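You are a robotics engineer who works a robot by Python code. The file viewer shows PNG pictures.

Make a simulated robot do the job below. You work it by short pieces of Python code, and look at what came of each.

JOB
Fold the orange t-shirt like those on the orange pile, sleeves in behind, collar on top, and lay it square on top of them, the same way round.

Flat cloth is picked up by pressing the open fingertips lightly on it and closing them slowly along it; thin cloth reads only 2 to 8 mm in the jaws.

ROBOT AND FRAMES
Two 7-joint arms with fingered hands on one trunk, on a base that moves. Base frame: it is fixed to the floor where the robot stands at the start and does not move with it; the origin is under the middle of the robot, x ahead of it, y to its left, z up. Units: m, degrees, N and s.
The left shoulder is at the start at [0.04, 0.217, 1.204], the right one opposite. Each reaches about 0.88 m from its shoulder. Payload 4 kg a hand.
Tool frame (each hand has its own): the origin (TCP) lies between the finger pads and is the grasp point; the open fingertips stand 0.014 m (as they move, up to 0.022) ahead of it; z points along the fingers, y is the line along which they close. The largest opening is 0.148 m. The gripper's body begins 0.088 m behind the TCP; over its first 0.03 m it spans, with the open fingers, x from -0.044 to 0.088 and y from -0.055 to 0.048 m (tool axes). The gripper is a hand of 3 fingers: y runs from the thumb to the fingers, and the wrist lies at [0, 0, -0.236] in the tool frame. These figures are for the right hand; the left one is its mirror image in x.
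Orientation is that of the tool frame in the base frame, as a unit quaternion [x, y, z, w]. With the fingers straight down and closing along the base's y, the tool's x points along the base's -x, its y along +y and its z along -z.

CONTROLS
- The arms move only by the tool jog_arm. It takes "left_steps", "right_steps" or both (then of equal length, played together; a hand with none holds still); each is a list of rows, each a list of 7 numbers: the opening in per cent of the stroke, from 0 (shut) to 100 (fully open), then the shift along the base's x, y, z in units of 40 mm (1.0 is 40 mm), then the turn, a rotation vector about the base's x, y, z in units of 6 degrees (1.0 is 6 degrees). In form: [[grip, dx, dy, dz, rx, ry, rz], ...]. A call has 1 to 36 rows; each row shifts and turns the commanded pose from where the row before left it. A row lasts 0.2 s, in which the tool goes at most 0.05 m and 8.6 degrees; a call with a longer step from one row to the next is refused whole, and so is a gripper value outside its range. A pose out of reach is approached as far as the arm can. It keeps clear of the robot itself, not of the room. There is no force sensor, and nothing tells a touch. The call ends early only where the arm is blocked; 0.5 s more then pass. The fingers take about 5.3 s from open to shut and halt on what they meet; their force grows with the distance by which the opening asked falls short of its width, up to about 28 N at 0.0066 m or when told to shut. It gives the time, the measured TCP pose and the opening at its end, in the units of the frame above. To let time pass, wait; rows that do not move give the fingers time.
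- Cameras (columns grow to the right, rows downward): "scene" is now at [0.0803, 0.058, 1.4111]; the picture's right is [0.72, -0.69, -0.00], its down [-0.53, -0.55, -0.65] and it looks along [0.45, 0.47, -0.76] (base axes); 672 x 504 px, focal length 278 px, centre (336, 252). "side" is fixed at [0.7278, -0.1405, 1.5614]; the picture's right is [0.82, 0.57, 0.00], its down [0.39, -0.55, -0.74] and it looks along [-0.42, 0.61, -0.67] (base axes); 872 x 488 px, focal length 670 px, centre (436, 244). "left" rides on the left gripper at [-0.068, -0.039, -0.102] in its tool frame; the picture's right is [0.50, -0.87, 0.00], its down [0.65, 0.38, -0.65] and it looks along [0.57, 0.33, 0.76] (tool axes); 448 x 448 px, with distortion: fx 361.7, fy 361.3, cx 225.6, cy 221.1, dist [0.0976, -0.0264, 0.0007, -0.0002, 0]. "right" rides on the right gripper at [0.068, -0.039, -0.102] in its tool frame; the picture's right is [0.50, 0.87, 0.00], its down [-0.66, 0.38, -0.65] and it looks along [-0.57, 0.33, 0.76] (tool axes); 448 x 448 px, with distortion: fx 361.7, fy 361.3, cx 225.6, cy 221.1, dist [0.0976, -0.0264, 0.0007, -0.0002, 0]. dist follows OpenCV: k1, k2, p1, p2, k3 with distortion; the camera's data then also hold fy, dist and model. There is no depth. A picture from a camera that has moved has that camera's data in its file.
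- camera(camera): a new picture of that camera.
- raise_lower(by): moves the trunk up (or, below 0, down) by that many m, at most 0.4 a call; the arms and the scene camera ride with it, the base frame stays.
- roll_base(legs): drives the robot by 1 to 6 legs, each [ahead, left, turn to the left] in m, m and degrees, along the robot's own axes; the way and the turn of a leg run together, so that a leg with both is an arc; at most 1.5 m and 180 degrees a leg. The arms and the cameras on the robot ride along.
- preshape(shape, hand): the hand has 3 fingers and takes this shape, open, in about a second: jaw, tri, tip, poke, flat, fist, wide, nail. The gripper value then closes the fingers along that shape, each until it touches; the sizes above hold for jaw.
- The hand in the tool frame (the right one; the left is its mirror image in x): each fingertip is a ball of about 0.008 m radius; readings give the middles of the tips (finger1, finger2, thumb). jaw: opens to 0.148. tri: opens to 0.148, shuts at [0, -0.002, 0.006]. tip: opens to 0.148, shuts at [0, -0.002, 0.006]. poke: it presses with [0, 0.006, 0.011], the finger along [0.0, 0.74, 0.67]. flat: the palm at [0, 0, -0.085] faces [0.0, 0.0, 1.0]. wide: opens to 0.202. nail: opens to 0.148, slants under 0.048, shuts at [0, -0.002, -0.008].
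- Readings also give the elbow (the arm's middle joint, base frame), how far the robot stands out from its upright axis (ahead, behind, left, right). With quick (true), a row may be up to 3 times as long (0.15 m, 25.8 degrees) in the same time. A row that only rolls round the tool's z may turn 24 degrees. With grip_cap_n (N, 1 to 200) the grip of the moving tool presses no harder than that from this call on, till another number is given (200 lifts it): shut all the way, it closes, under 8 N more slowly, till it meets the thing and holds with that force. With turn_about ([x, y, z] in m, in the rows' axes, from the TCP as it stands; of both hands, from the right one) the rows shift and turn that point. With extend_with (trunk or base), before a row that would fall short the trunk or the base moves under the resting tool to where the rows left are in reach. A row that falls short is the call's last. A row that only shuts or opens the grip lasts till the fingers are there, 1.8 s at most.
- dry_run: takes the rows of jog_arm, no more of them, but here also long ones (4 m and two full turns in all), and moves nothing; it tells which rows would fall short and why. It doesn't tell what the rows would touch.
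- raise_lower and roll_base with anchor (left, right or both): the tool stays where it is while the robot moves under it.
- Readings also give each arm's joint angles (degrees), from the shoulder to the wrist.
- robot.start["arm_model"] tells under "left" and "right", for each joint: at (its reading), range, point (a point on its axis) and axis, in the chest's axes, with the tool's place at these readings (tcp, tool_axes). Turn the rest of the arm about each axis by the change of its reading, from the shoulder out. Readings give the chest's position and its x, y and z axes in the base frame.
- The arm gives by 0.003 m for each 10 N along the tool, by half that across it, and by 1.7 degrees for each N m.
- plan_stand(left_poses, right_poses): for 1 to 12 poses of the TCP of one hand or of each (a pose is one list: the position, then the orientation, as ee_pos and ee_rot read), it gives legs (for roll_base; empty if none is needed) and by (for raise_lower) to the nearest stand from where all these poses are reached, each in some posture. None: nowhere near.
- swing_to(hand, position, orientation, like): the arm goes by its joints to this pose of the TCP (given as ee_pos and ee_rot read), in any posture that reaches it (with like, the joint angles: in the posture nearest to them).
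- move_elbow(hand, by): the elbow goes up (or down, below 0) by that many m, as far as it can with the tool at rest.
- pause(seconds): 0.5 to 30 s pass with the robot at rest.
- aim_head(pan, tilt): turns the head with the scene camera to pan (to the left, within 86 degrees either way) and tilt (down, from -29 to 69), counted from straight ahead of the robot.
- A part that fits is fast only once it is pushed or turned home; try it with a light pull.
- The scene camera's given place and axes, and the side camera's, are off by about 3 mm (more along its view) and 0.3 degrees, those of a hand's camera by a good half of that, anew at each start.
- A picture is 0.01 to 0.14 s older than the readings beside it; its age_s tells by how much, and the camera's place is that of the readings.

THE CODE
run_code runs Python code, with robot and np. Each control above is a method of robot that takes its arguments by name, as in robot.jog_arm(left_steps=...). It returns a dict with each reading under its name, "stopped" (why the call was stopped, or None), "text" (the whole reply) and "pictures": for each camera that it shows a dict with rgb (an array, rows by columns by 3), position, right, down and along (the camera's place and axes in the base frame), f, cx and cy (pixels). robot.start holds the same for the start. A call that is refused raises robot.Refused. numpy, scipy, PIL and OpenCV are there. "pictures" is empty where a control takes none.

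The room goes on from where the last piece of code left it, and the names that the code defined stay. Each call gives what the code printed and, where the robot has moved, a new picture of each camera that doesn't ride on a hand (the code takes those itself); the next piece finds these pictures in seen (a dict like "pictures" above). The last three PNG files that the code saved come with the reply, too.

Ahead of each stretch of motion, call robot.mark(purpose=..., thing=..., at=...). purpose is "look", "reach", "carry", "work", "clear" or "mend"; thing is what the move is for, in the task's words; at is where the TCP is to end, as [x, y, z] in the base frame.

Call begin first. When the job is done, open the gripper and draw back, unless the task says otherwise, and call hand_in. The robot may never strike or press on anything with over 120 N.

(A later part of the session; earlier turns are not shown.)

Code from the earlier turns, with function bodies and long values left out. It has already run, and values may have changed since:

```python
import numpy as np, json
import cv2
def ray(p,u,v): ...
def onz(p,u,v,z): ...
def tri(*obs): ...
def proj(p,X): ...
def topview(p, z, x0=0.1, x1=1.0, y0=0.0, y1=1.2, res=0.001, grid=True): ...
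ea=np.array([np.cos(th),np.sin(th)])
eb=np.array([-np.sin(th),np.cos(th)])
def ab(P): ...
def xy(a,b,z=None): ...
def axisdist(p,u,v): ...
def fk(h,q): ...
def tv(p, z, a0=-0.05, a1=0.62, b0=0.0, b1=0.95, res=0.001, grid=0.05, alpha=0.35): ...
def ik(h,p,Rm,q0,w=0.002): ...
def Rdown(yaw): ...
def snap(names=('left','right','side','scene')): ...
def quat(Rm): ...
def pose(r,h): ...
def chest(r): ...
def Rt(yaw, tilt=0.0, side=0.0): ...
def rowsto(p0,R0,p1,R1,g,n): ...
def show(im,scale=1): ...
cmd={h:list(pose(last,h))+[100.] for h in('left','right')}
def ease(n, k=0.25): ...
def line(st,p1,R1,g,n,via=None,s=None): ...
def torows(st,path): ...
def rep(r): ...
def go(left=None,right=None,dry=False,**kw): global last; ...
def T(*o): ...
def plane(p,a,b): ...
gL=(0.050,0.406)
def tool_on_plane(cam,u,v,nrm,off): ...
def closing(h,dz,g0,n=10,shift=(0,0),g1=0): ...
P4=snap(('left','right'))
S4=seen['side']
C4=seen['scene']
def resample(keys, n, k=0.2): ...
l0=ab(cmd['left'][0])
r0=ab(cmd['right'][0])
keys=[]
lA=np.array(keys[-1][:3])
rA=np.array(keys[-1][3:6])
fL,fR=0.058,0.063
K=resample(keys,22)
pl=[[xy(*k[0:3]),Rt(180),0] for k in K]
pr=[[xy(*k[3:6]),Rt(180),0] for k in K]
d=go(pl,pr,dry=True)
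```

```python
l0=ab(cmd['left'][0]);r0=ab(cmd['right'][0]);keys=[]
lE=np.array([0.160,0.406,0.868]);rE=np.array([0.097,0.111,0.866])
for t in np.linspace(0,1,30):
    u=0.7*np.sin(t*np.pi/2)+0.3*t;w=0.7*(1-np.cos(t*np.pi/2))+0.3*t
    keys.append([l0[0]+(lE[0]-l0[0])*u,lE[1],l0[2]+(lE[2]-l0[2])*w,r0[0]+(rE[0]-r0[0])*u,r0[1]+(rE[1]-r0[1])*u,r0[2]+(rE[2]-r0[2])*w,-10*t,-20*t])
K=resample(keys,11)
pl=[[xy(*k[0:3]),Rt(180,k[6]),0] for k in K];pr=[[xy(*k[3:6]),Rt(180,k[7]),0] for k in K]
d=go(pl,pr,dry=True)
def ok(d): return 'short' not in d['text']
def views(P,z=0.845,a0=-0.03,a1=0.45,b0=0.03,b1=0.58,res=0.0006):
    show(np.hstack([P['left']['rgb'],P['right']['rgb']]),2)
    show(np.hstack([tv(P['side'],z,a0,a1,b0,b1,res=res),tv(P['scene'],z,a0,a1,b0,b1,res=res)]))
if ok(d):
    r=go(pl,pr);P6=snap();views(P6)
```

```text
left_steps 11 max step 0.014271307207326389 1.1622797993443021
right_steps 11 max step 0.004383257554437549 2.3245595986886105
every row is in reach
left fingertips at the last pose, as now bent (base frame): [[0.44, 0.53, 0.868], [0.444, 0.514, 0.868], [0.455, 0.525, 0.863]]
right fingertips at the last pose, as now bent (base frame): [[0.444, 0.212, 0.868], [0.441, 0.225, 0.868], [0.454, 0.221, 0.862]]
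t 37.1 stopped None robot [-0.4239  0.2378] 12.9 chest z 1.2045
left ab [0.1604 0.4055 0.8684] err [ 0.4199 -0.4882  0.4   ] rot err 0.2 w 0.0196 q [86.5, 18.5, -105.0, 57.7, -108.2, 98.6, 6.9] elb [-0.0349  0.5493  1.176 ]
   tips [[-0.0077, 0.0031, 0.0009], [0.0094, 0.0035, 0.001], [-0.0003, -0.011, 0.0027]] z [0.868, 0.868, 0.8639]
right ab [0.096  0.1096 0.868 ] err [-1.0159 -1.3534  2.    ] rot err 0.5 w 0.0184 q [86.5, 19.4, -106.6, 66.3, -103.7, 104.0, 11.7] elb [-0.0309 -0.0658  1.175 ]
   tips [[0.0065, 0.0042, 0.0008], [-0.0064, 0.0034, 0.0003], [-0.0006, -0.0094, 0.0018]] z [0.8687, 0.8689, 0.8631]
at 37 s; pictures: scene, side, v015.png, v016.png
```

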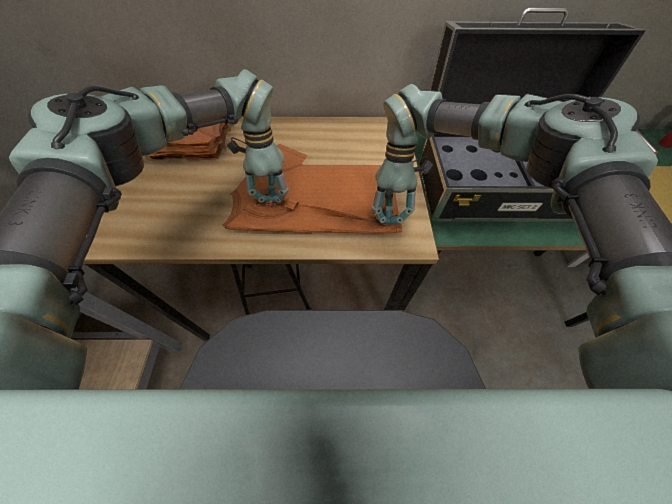

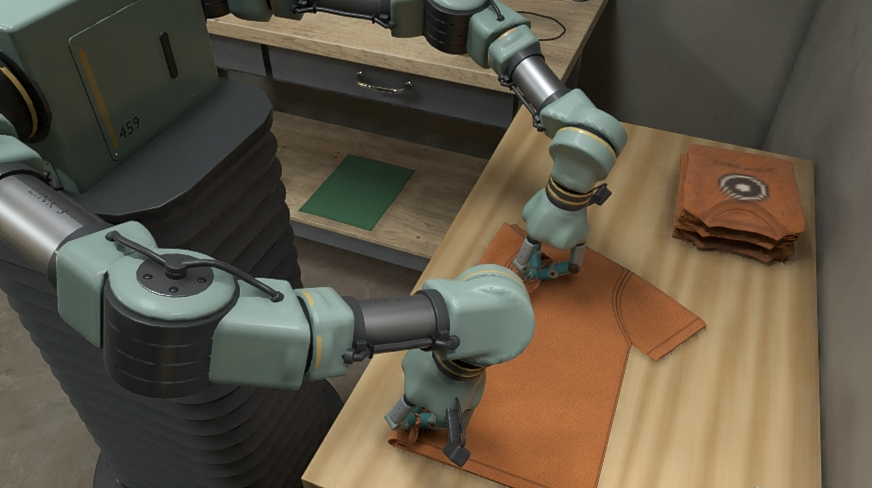

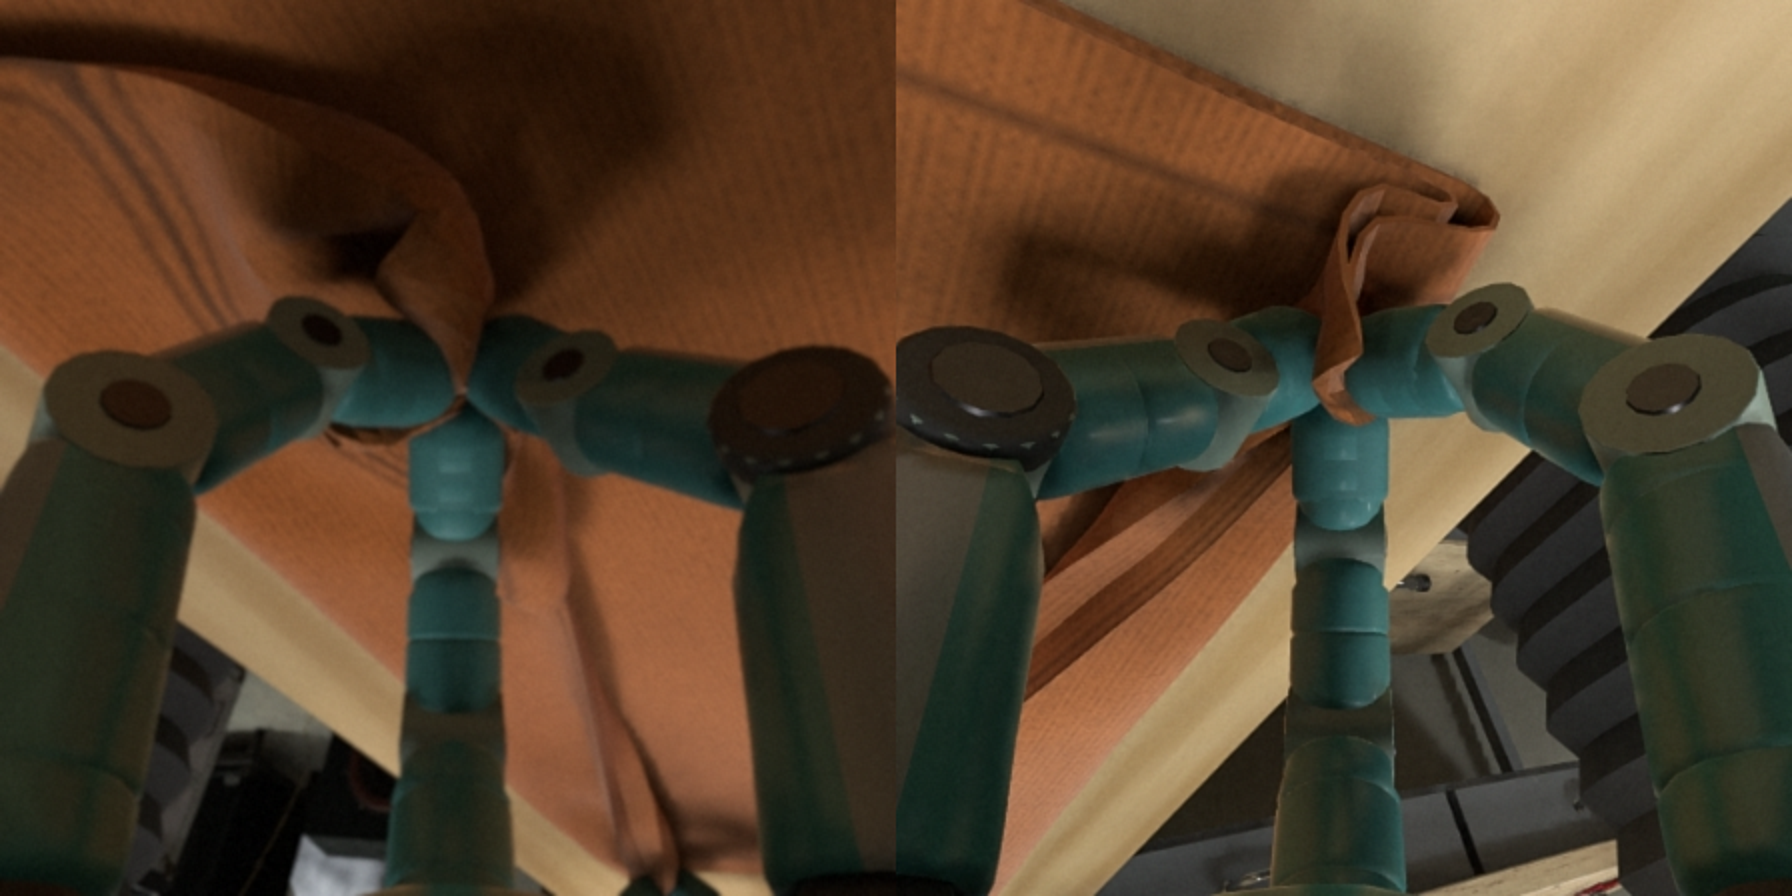

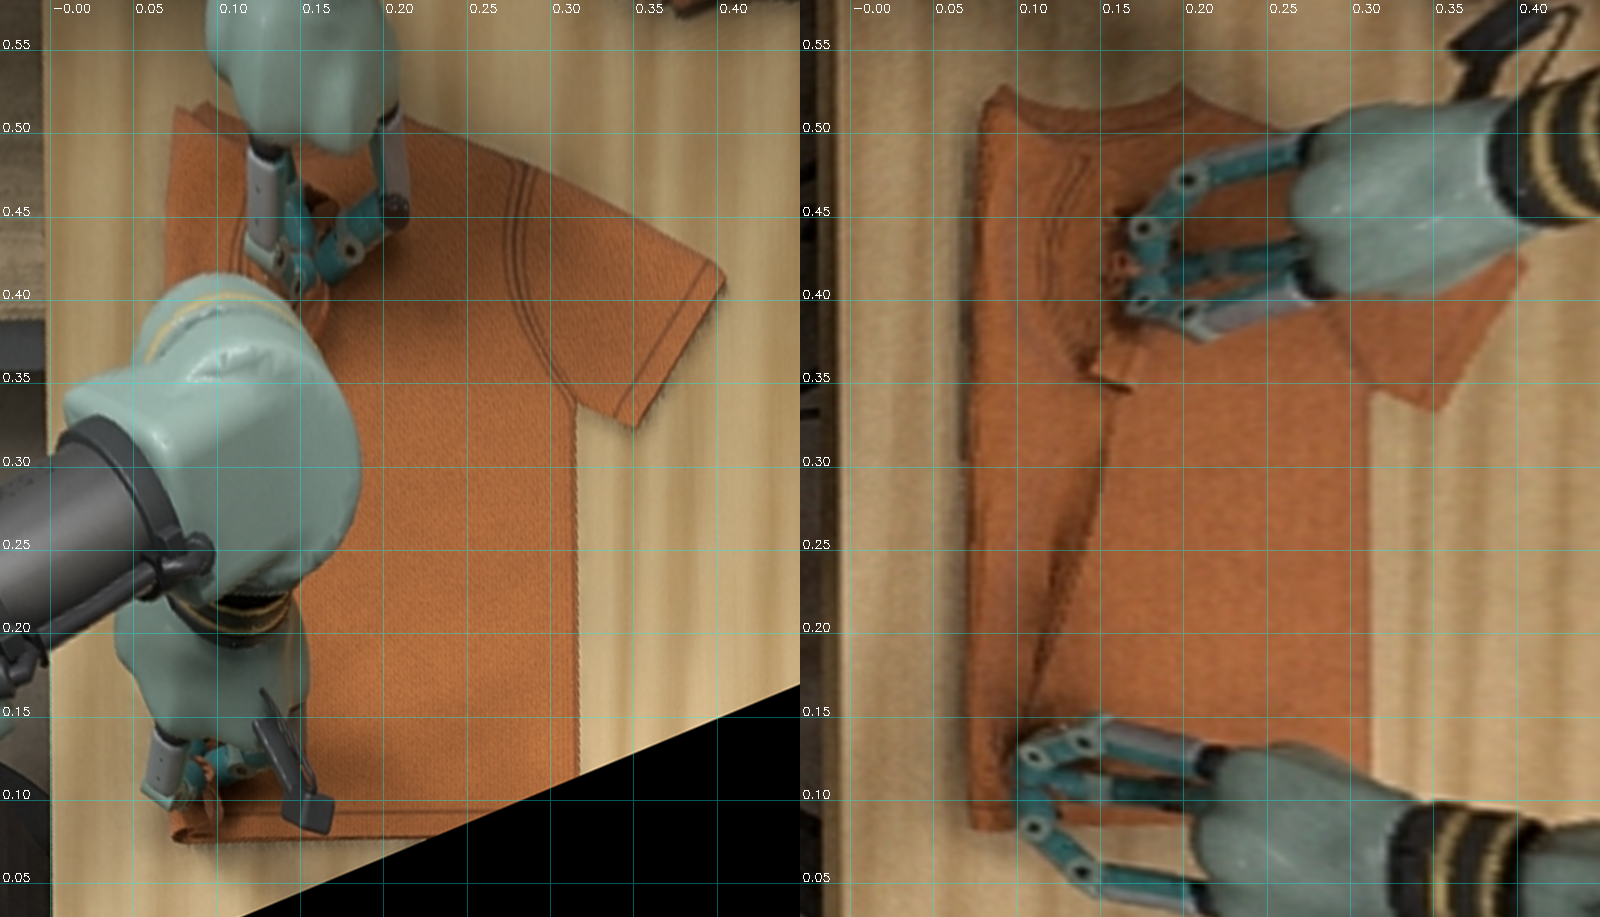

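```python
from scipy.interpolate import PchipInterpolator,CubicSpline
def spline(W,m=60):
    W=np.array(W,float);d=np.maximum(np.linalg.norm(np.diff(W[:,0:3],axis=0),axis=1),np.linalg.norm(np.diff(W[:,3:6],axis=0),axis=1))+1e-6
    s=np.r_[0,np.cumsum(d)];return PchipInterpolator(s,W,axis=0)(np.linspace(0,s[-1],m))
l0=ab(cmd['left'][0]);r0=ab(cmd['right'][0])
K1=resample(spline([list(l0)+list(r0)+[-10,-20],[0.135,0.408,0.905,0.088,0.111,0.877,-8,-18],[0.090,0.409,0.930,0.072,0.111,0.882,-5,-15]]),7)
K2=resample(spline([K1[-1],[0.120,0.409,0.900,0.082,0.111,0.874,-8,-18],[0.139,0.409,0.868,0.088,0.111,0.865,-10,-20]]),7)
K=np.vstack([K1,K2])
pl=[[xy(*k[0:3]),Rt(180,k[6]),0] for k in K];pr=[[xy(*k[3:6]),Rt(180,k[7]),0] for k in K]
robot.mark(purpose='work',thing="set the near fold's width",at=xy(0.139,0.409,0.868).tolist())
r=go(pl,pr);P7=snap();views(P7)
```

```text
t 40.5 stopped None robot [-0.4239  0.2378] 12.9 chest z 1.2045
left ab [0.1393 0.4085 0.8678] err [ 0.2733 -0.477  -0.2   ] rot err 0.2 w 0.0196 q [86.9, 22.1, -105.0, 66.5, -109.2, 97.3, 12.8] elb [-0.0402  0.571   1.179 ]
   tips [[-0.0077, 0.0031, 0.0009], [0.0094, 0.0035, 0.001], [-0.0003, -0.011, 0.0027]] z [0.8675, 0.8674, 0.8633]
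right ab [0.0867 0.1091 0.8669] err [-1.3428 -1.8624  1.9   ] rot err 0.3 w 0.0184 q [86.5, 20.8, -106.4, 69.9, -104.0, 103.0, 14.3] elb [-0.0328 -0.0747  1.175 ]
   tips [[0.0065, 0.0042, 0.0008], [-0.0064, 0.0034, 0.0003], [-0.0006, -0.0094, 0.0018]] z [0.8676, 0.8678, 0.862]
at 41 s; pictures: scene, side, v017.png, v018.png
```

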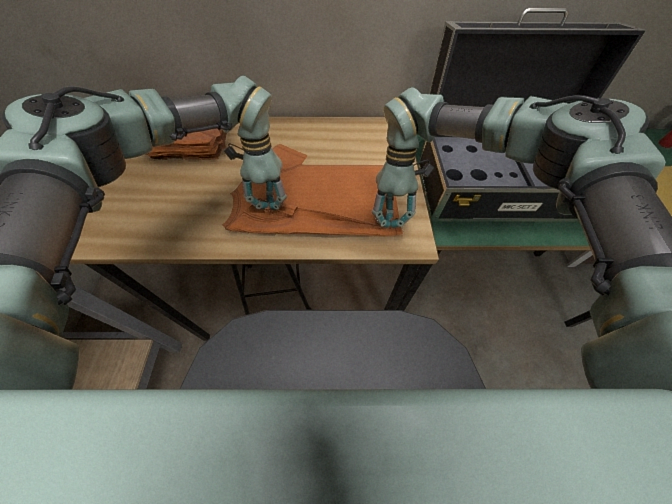

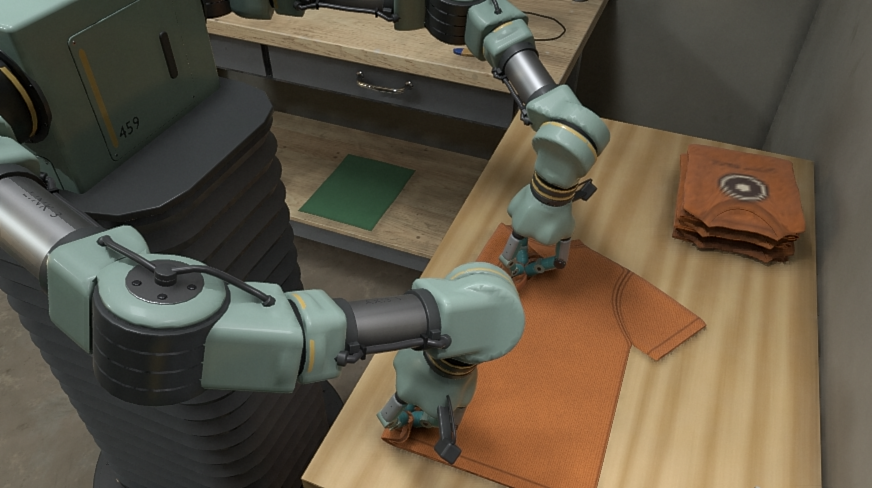

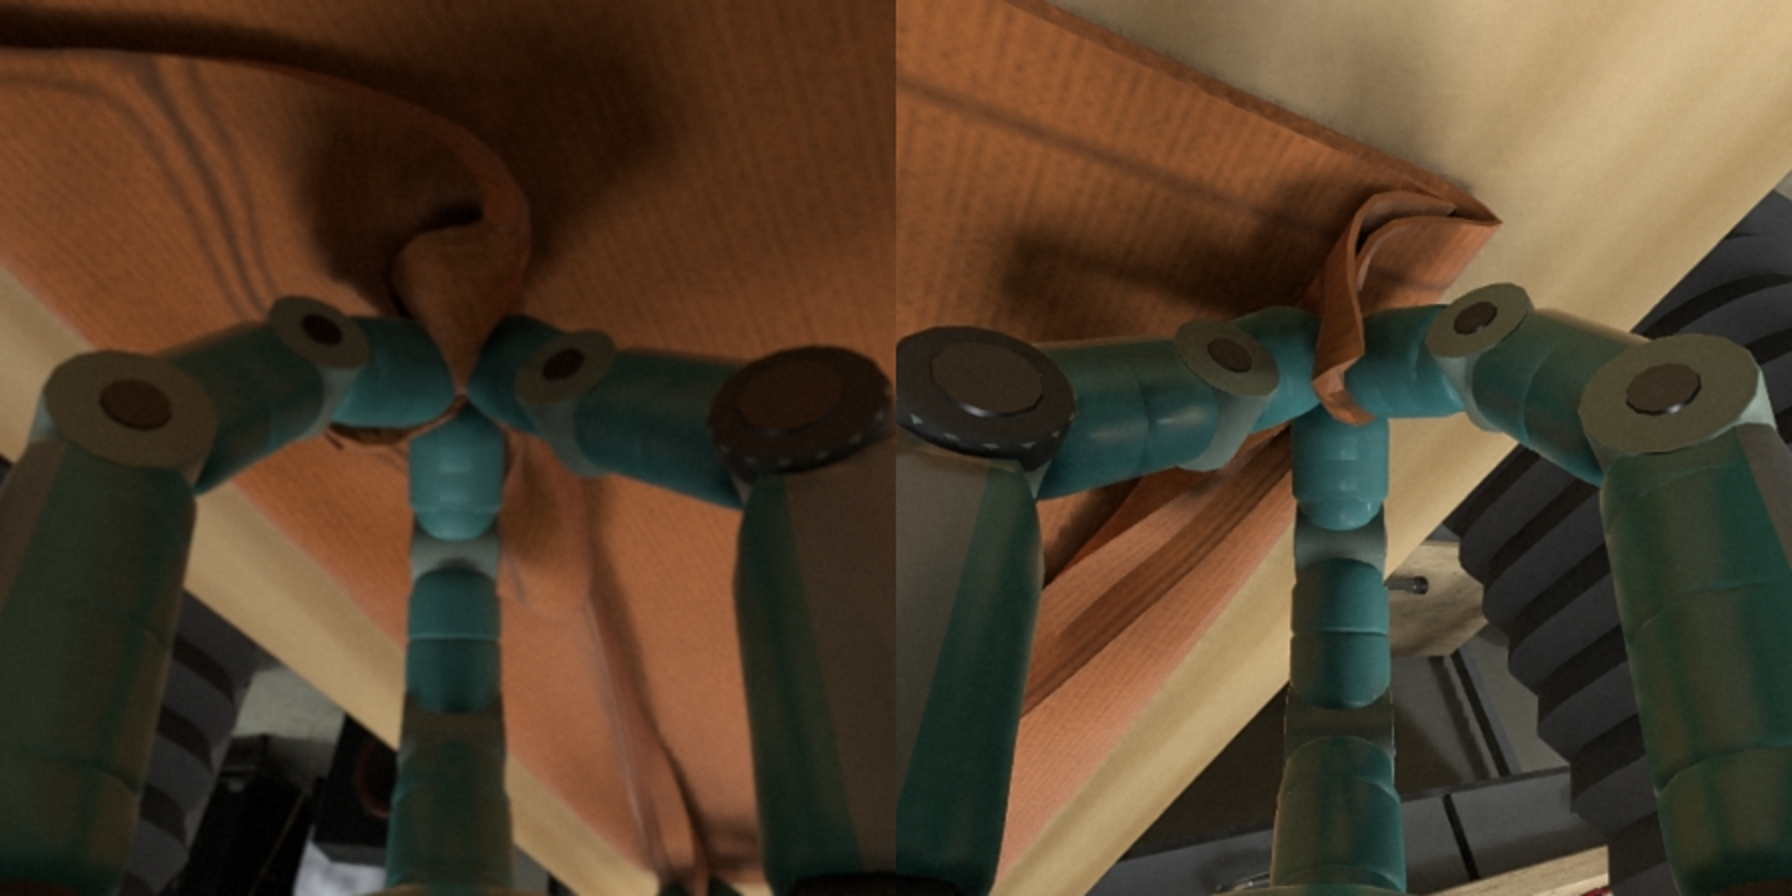

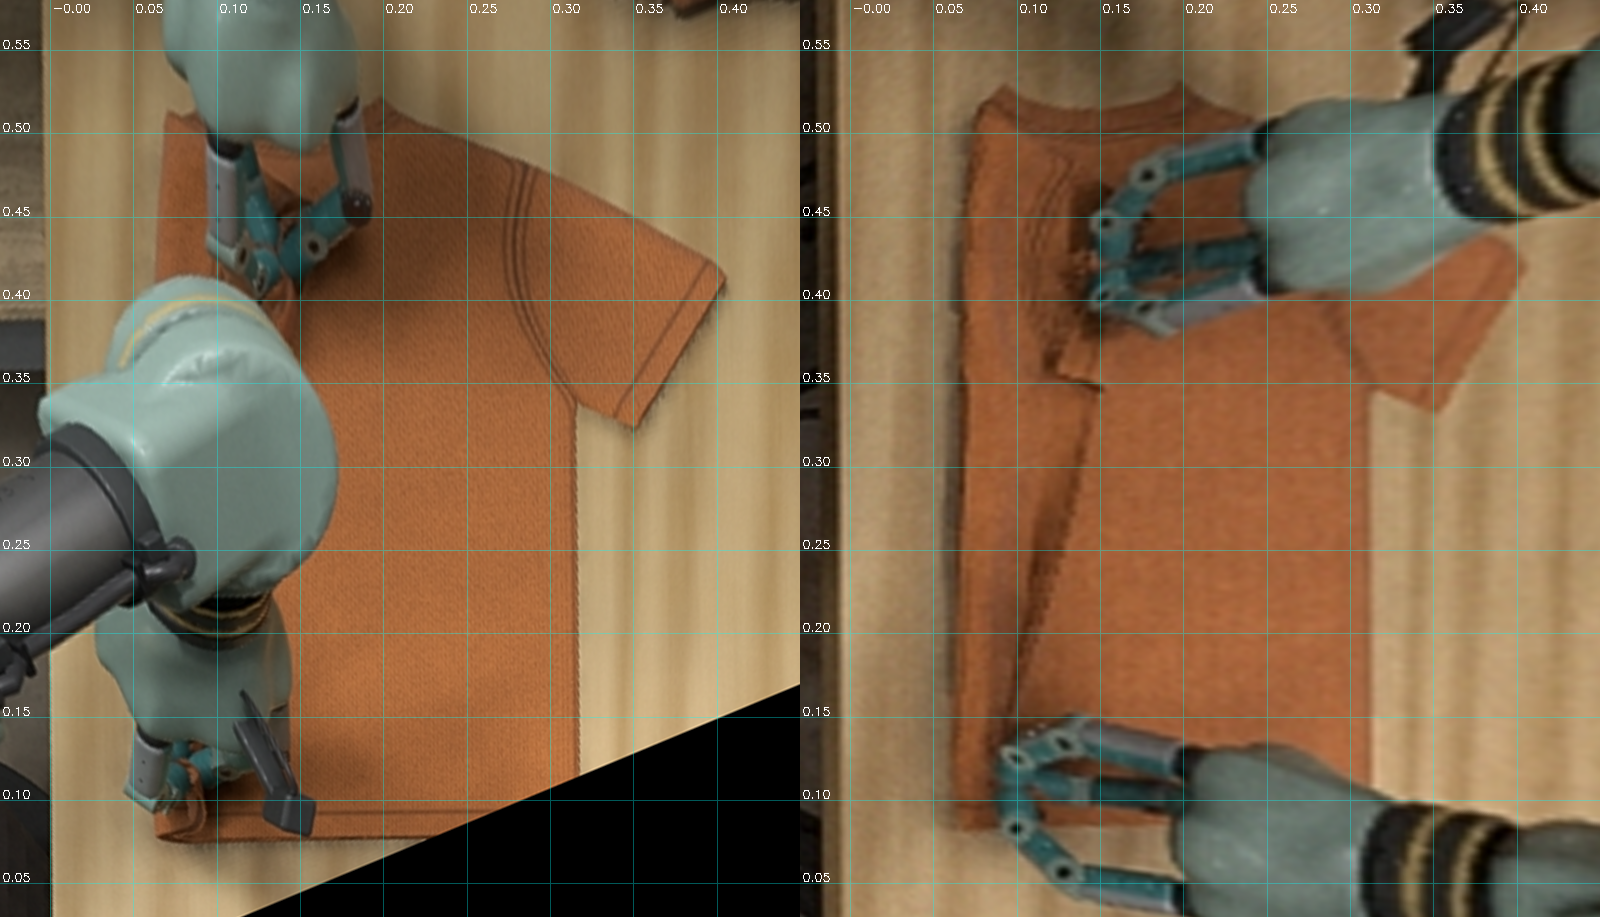

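```python
l0=ab(cmd['left'][0]);r0=ab(cmd['right'][0])
# da, dz, tilt share, grip
seq=[(0.000,0,0,8),(0.001,0,0,14),(0.002,0,0,16),(0.004,0,0,16),(0.008,0,0.05,16),(0.015,0,0.15,16),(0.024,-0.001,0.3,16),(0.034,-0.001,0.5,16),(0.044,-0.001,0.7,16),(0.054,-0.001,0.85,16),(0.063,0.0,1,16),(0.070,0.006,1,20),(0.074,0.020,1,25),(0.075,0.038,1,27),(0.075,0.05,1,27)]
pl=[[xy(l0[0]+da*1.05,l0[1],l0[2]+dz),Rt(180,-10+13*t),g] for da,dz,t,g in seq]
pr=[[xy(r0[0]+da*0.9,r0[1]-0.012*t,r0[2]+dz),Rt(180,-20+20*t),g] for da,dz,t,g in seq]
d=go(pl,pr,dry=True)
if ok(d):
    robot.mark(purpose='clear',thing="t-shirt's near side",at=pl[-1][0].tolist())
    r=go(pl,pr);P8=snap();views(P8)
```

```text
left_steps 15 max step 0.018030598991714067 2.5999999999999996
right_steps 15 max step 0.018022485955050724 4.000000000000003
every row is in reach
left fingertips at the last pose, as now bent (base frame): [[0.496, 0.546, 0.917], [0.5, 0.529, 0.917], [0.512, 0.541, 0.916]]
right fingertips at the last pose, as now bent (base frame): [[0.503, 0.213, 0.916], [0.5, 0.226, 0.916], [0.515, 0.222, 0.915]]
t 44.1 stopped None robot [-0.4239  0.2378] 12.9 chest z 1.2045
left ab [0.2182 0.4085 0.9174] err [ 0.4537 -0.5273 -0.6   ] rot err 0.3 w 0.0396 q [90.9, 19.0, -103.3, 58.2, -111.9, 92.1, 10.9] elb [-0.0342  0.5522  1.204 ]
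   tips [[-0.0239, 0.0138, 0.0059], [0.0238, 0.0145, 0.0058], [0.0, -0.0278, 0.006]] z [0.9109, 0.9108, 0.9128]
right ab [0.1544 0.0969 0.9163] err [-1.0894 -2.0969  1.3   ] rot err 0.5 w 0.038 q [92.2, 25.4, -103.6, 78.1, -113.0, 92.7, 24.6] elb [-0.041  -0.1026  1.211 ]
   tips [[0.0243, 0.0137, 0.0063], [-0.025, 0.0144, 0.0055], [-0.0001, -0.0279, 0.0057]] z [0.9098, 0.911, 0.9106]
at 44 s; pictures: scene, side, v019.png, v020.png
```

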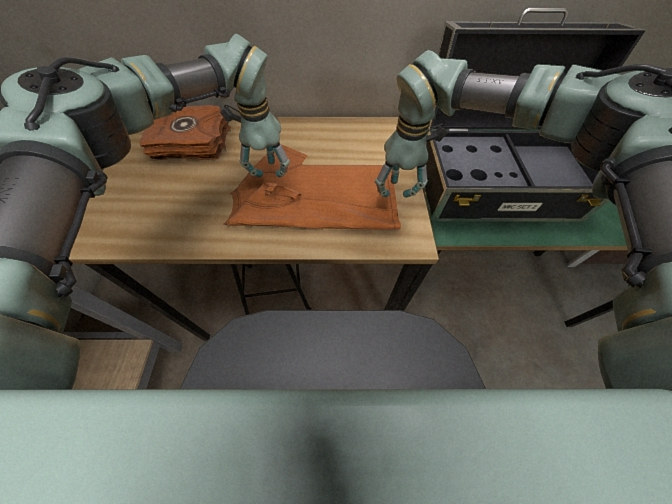

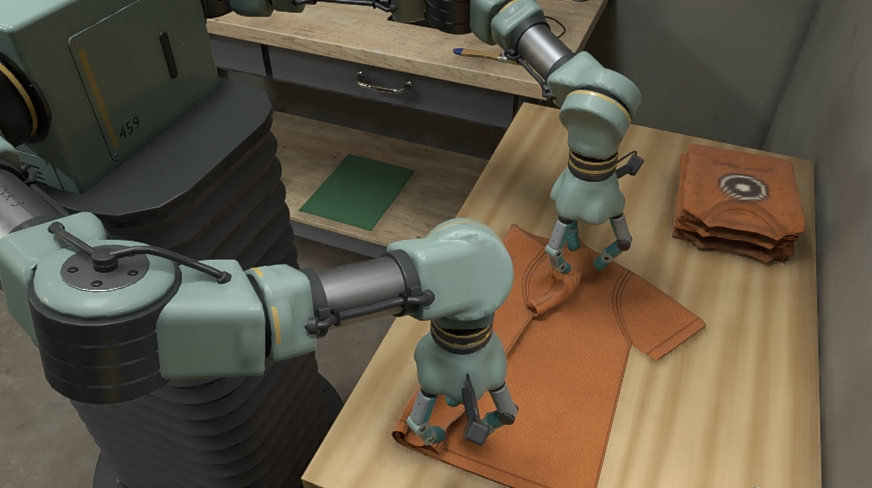

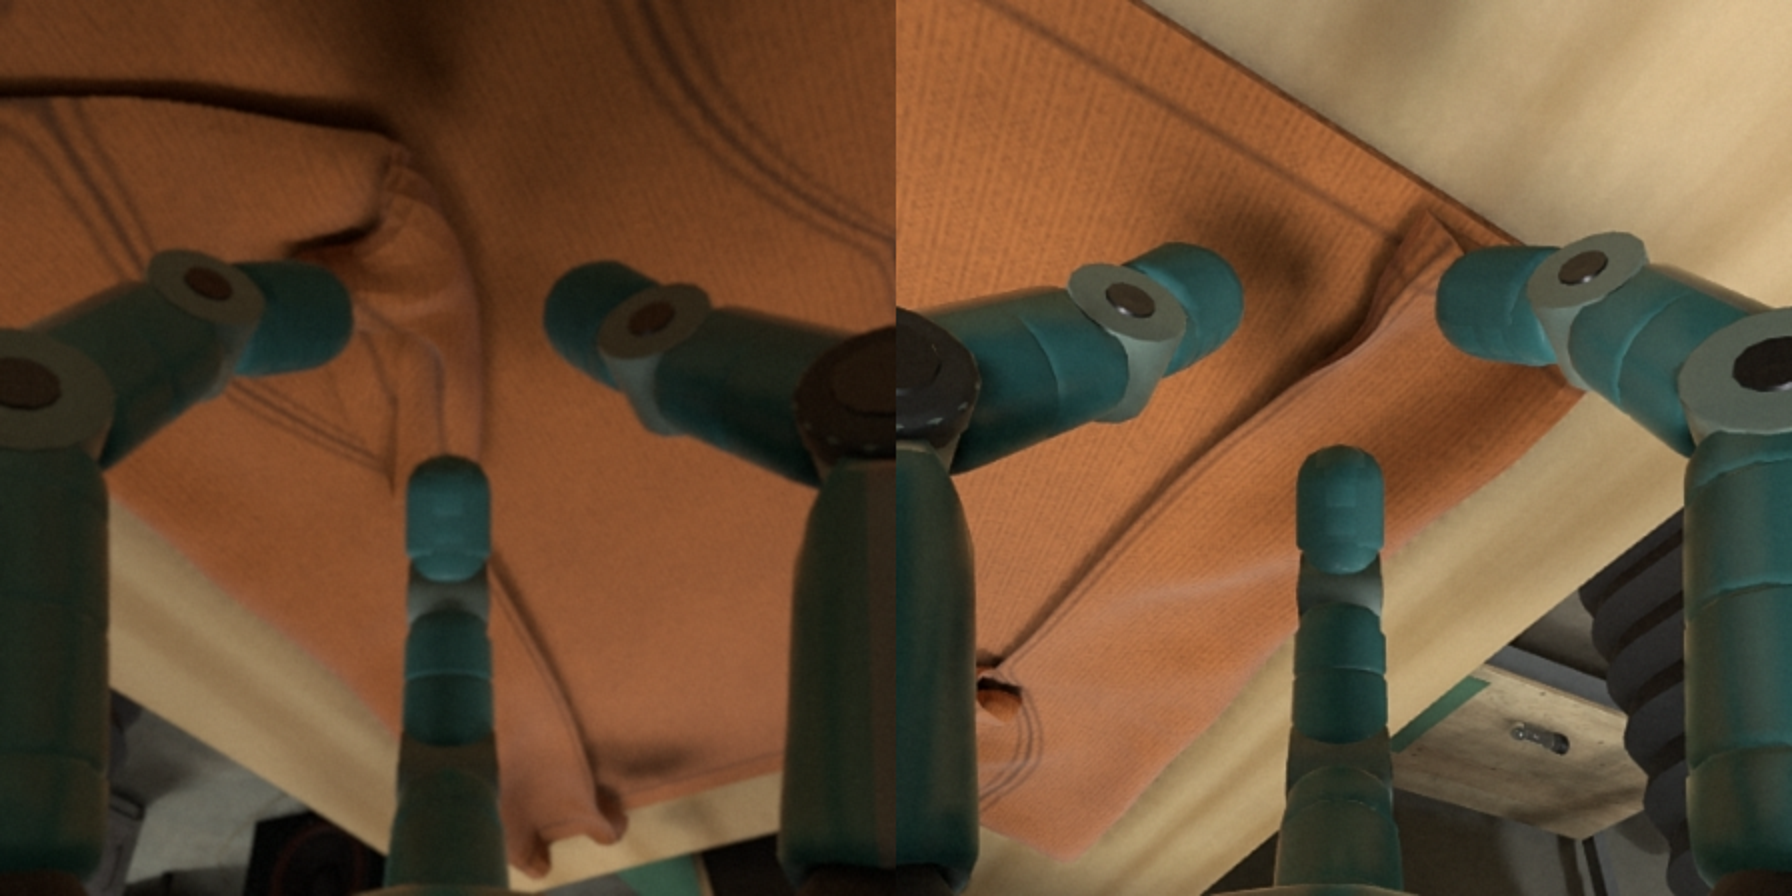

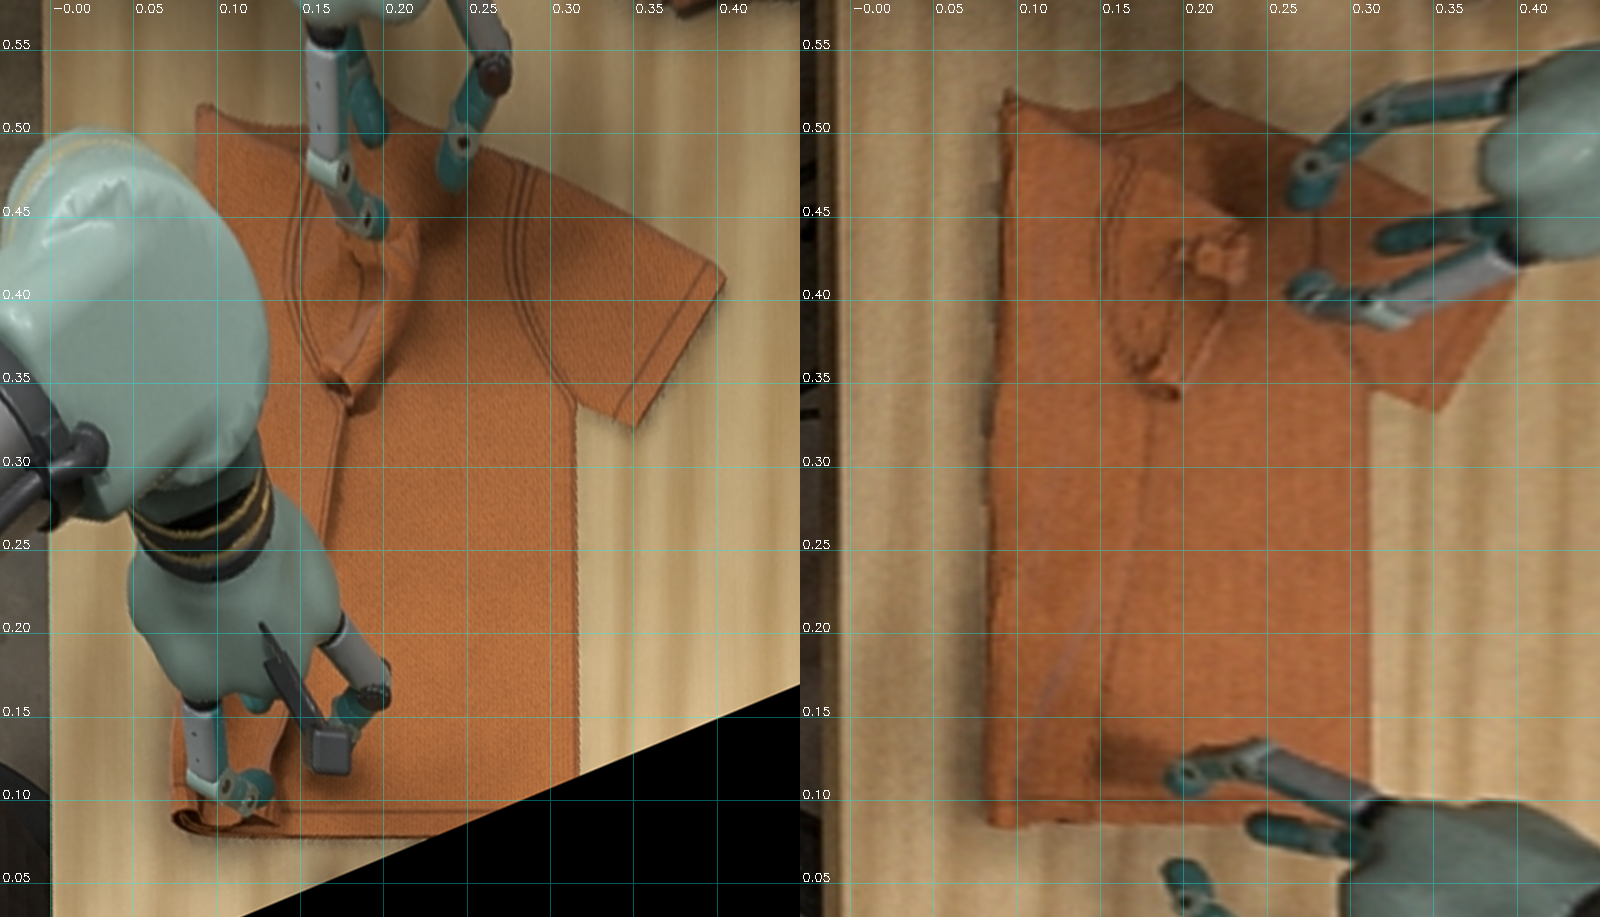

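```python
show(P8['side']['rgb'][215:345,470:640],8)
show(np.hstack([tv(P8['left'],0.848,0.04,0.3,0.26,0.54,res=0.0003,grid=0.02),tv(P8['right'],0.848,0.02,0.28,0.04,0.32,res=0.0003,grid=0.02)]))
show(P8['side']['rgb'][390:480,375:495],10)
```

```text
at 44 s; pictures: v021.png, v022.png, v023.png
```

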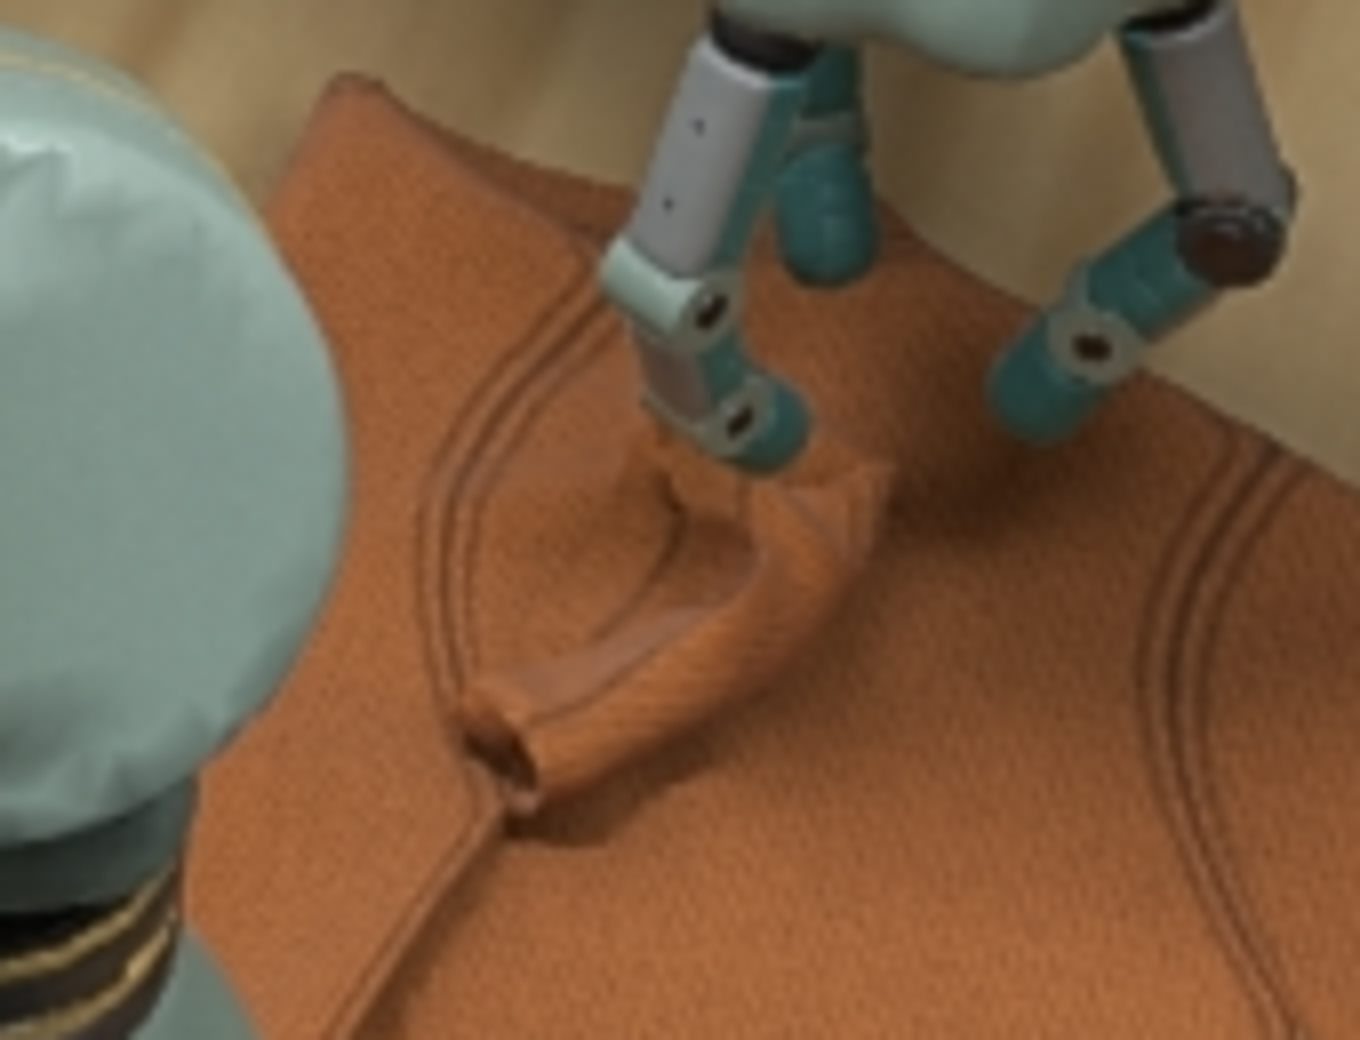

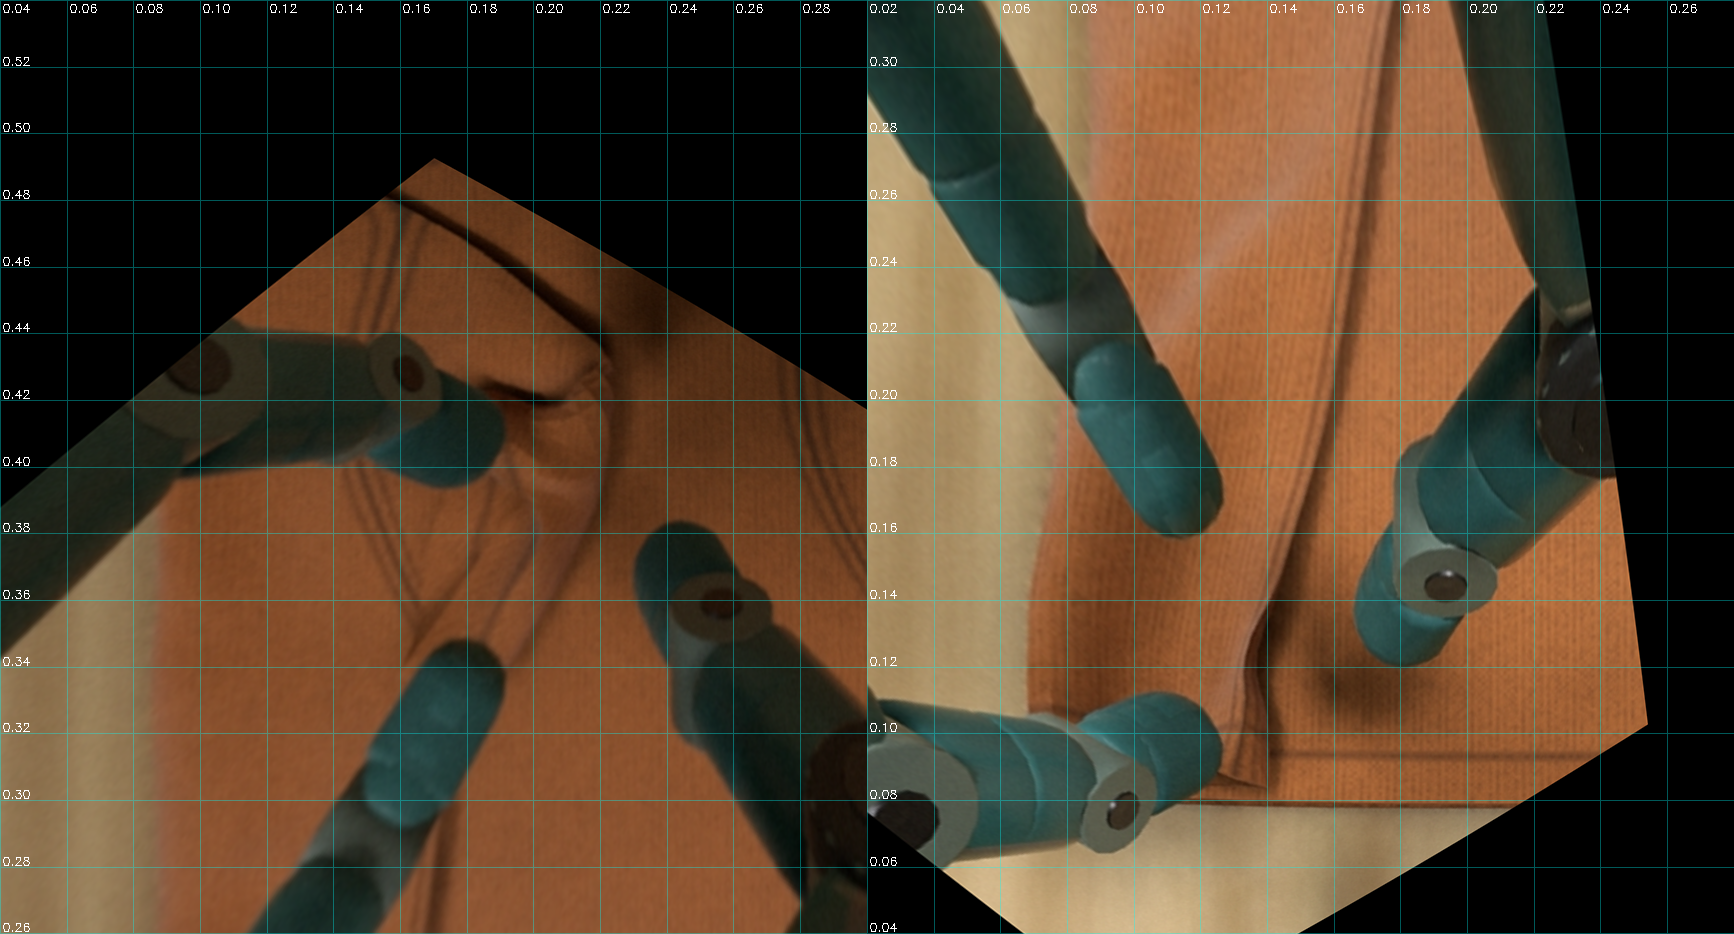

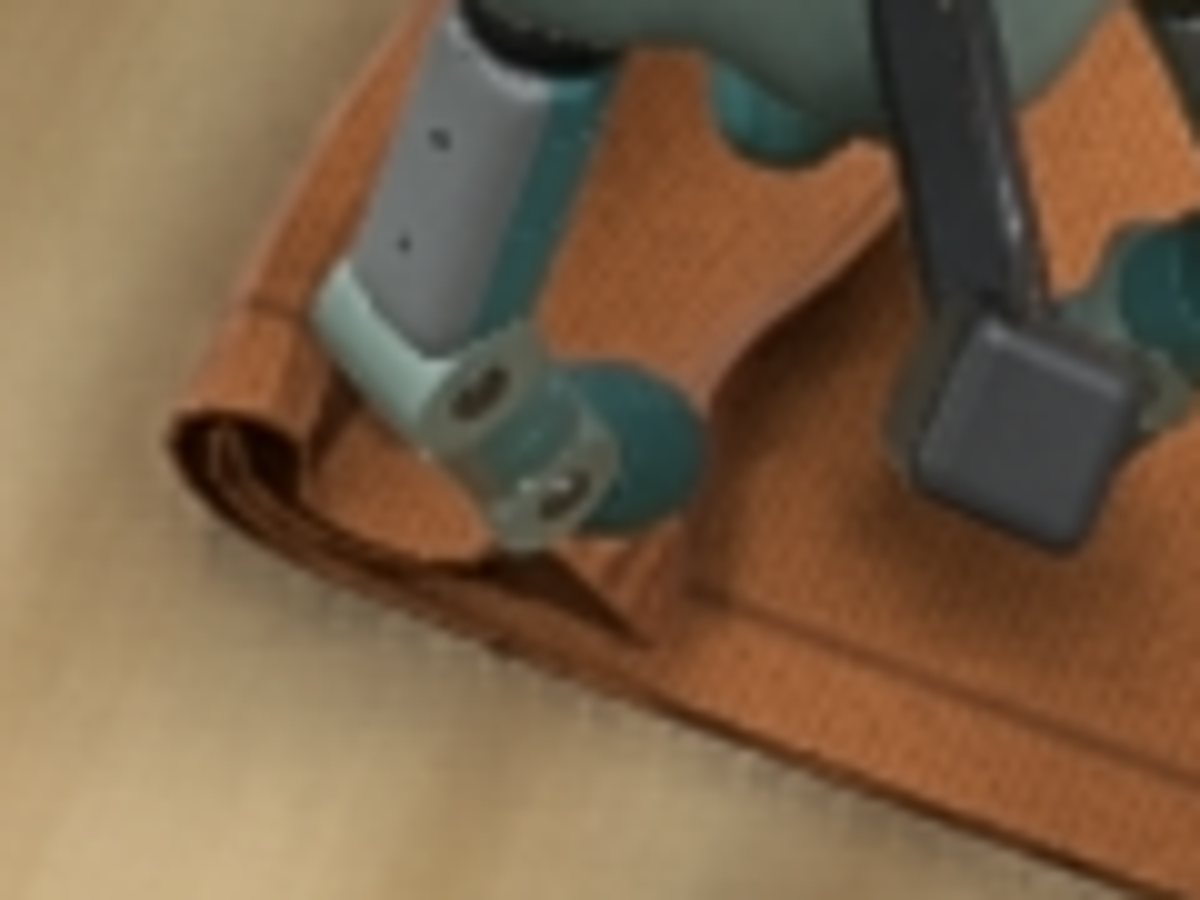

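```python
S8,L8,R8,C8=P8['side'],P8['left'],P8['right'],P8['scene']
print('hem corner',T((R8,(1430-896)/2,210/2),(S8,375+645/10,390+642/10)))
print('hem loop top',T((L8,535/2,875/2),(S8,375+175/10,390+425/10)))
print('hem corner L',T((L8,620/2,835/2),(S8,375+645/10,390+642/10)))
print('cuff foldback corner',T((L8,408/2,152/2),(S8,470+890/8,215+465/8)))
print('armpit',T((R8,(1003-896)/2,660/2),(S8,470+505/8,215+812/8)))
def epi(pa,u,v,pb,zs):
    return [(z,ab(onz(pa,u,v,z))[:2].round(3).tolist(),proj(pb,onz(pa,u,v,z))[0].round(1).tolist()) for z in zs]
def drawepi(pa,pts,pb,box,sc,zs=(0.842,0.847,0.852,0.857,0.862,0.867)):
    x0,y0,x1,y1=box;im=cv2.resize(pb['rgb'][y0:y1,x0:x1],None,fx=sc,fy=sc,interpolation=cv2.INTER_CUBIC)
    for k,(u,v) in enumerate(pts):
        for i,z in enumerate(zs):
            q=(proj(pb,onz(pa,u,v,z))[0]-[x0,y0])*sc
            cv2.circle(im,(int(q[0]),int(q[1])),3,(0,255,255) if i else (255,255,255),-1)
            if i==0: cv2.putText(im,str(k),(int(q[0])+5,int(q[1])),0,0.6,(255,255,255),2)
    return im
show(drawepi(S8,[(375+700/10,390+400/10),(375+780/10,390+305/10),(375+890/10,390+210/10),(375+305/10,390+440/10),(375+430/10,390+565/10)],R8,(120,60,400,280),5))
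show(drawepi(S8,[(470+650/8,215+440/8),(470+680/8,215+510/8),(470+760/8,215+500/8),(470+750/8,215+590/8),(470+470/8,215+700/8),(470+600/8,215+640/8)],L8,(90,40,290,280),5))
show(C8['rgb'][170:215,245:315],18)
```

```text
hem corner (array([0.1372, 0.0851, 0.844 ]), [0.0009, 0.0009])
hem loop top (array([0.0803, 0.0799, 0.8617]), [0.0023, 0.0023])
hem corner L (array([0.1359, 0.0813, 0.8535]), [0.0025, 0.0025])
cuff foldback corner (array([0.223 , 0.4329, 0.859 ]), [0.0022, 0.0022])
armpit (array([0.1794, 0.3318, 0.8488]), [0.0019, 0.0019])
at 44 s; pictures: v024.png, v025.png, v026.png
```

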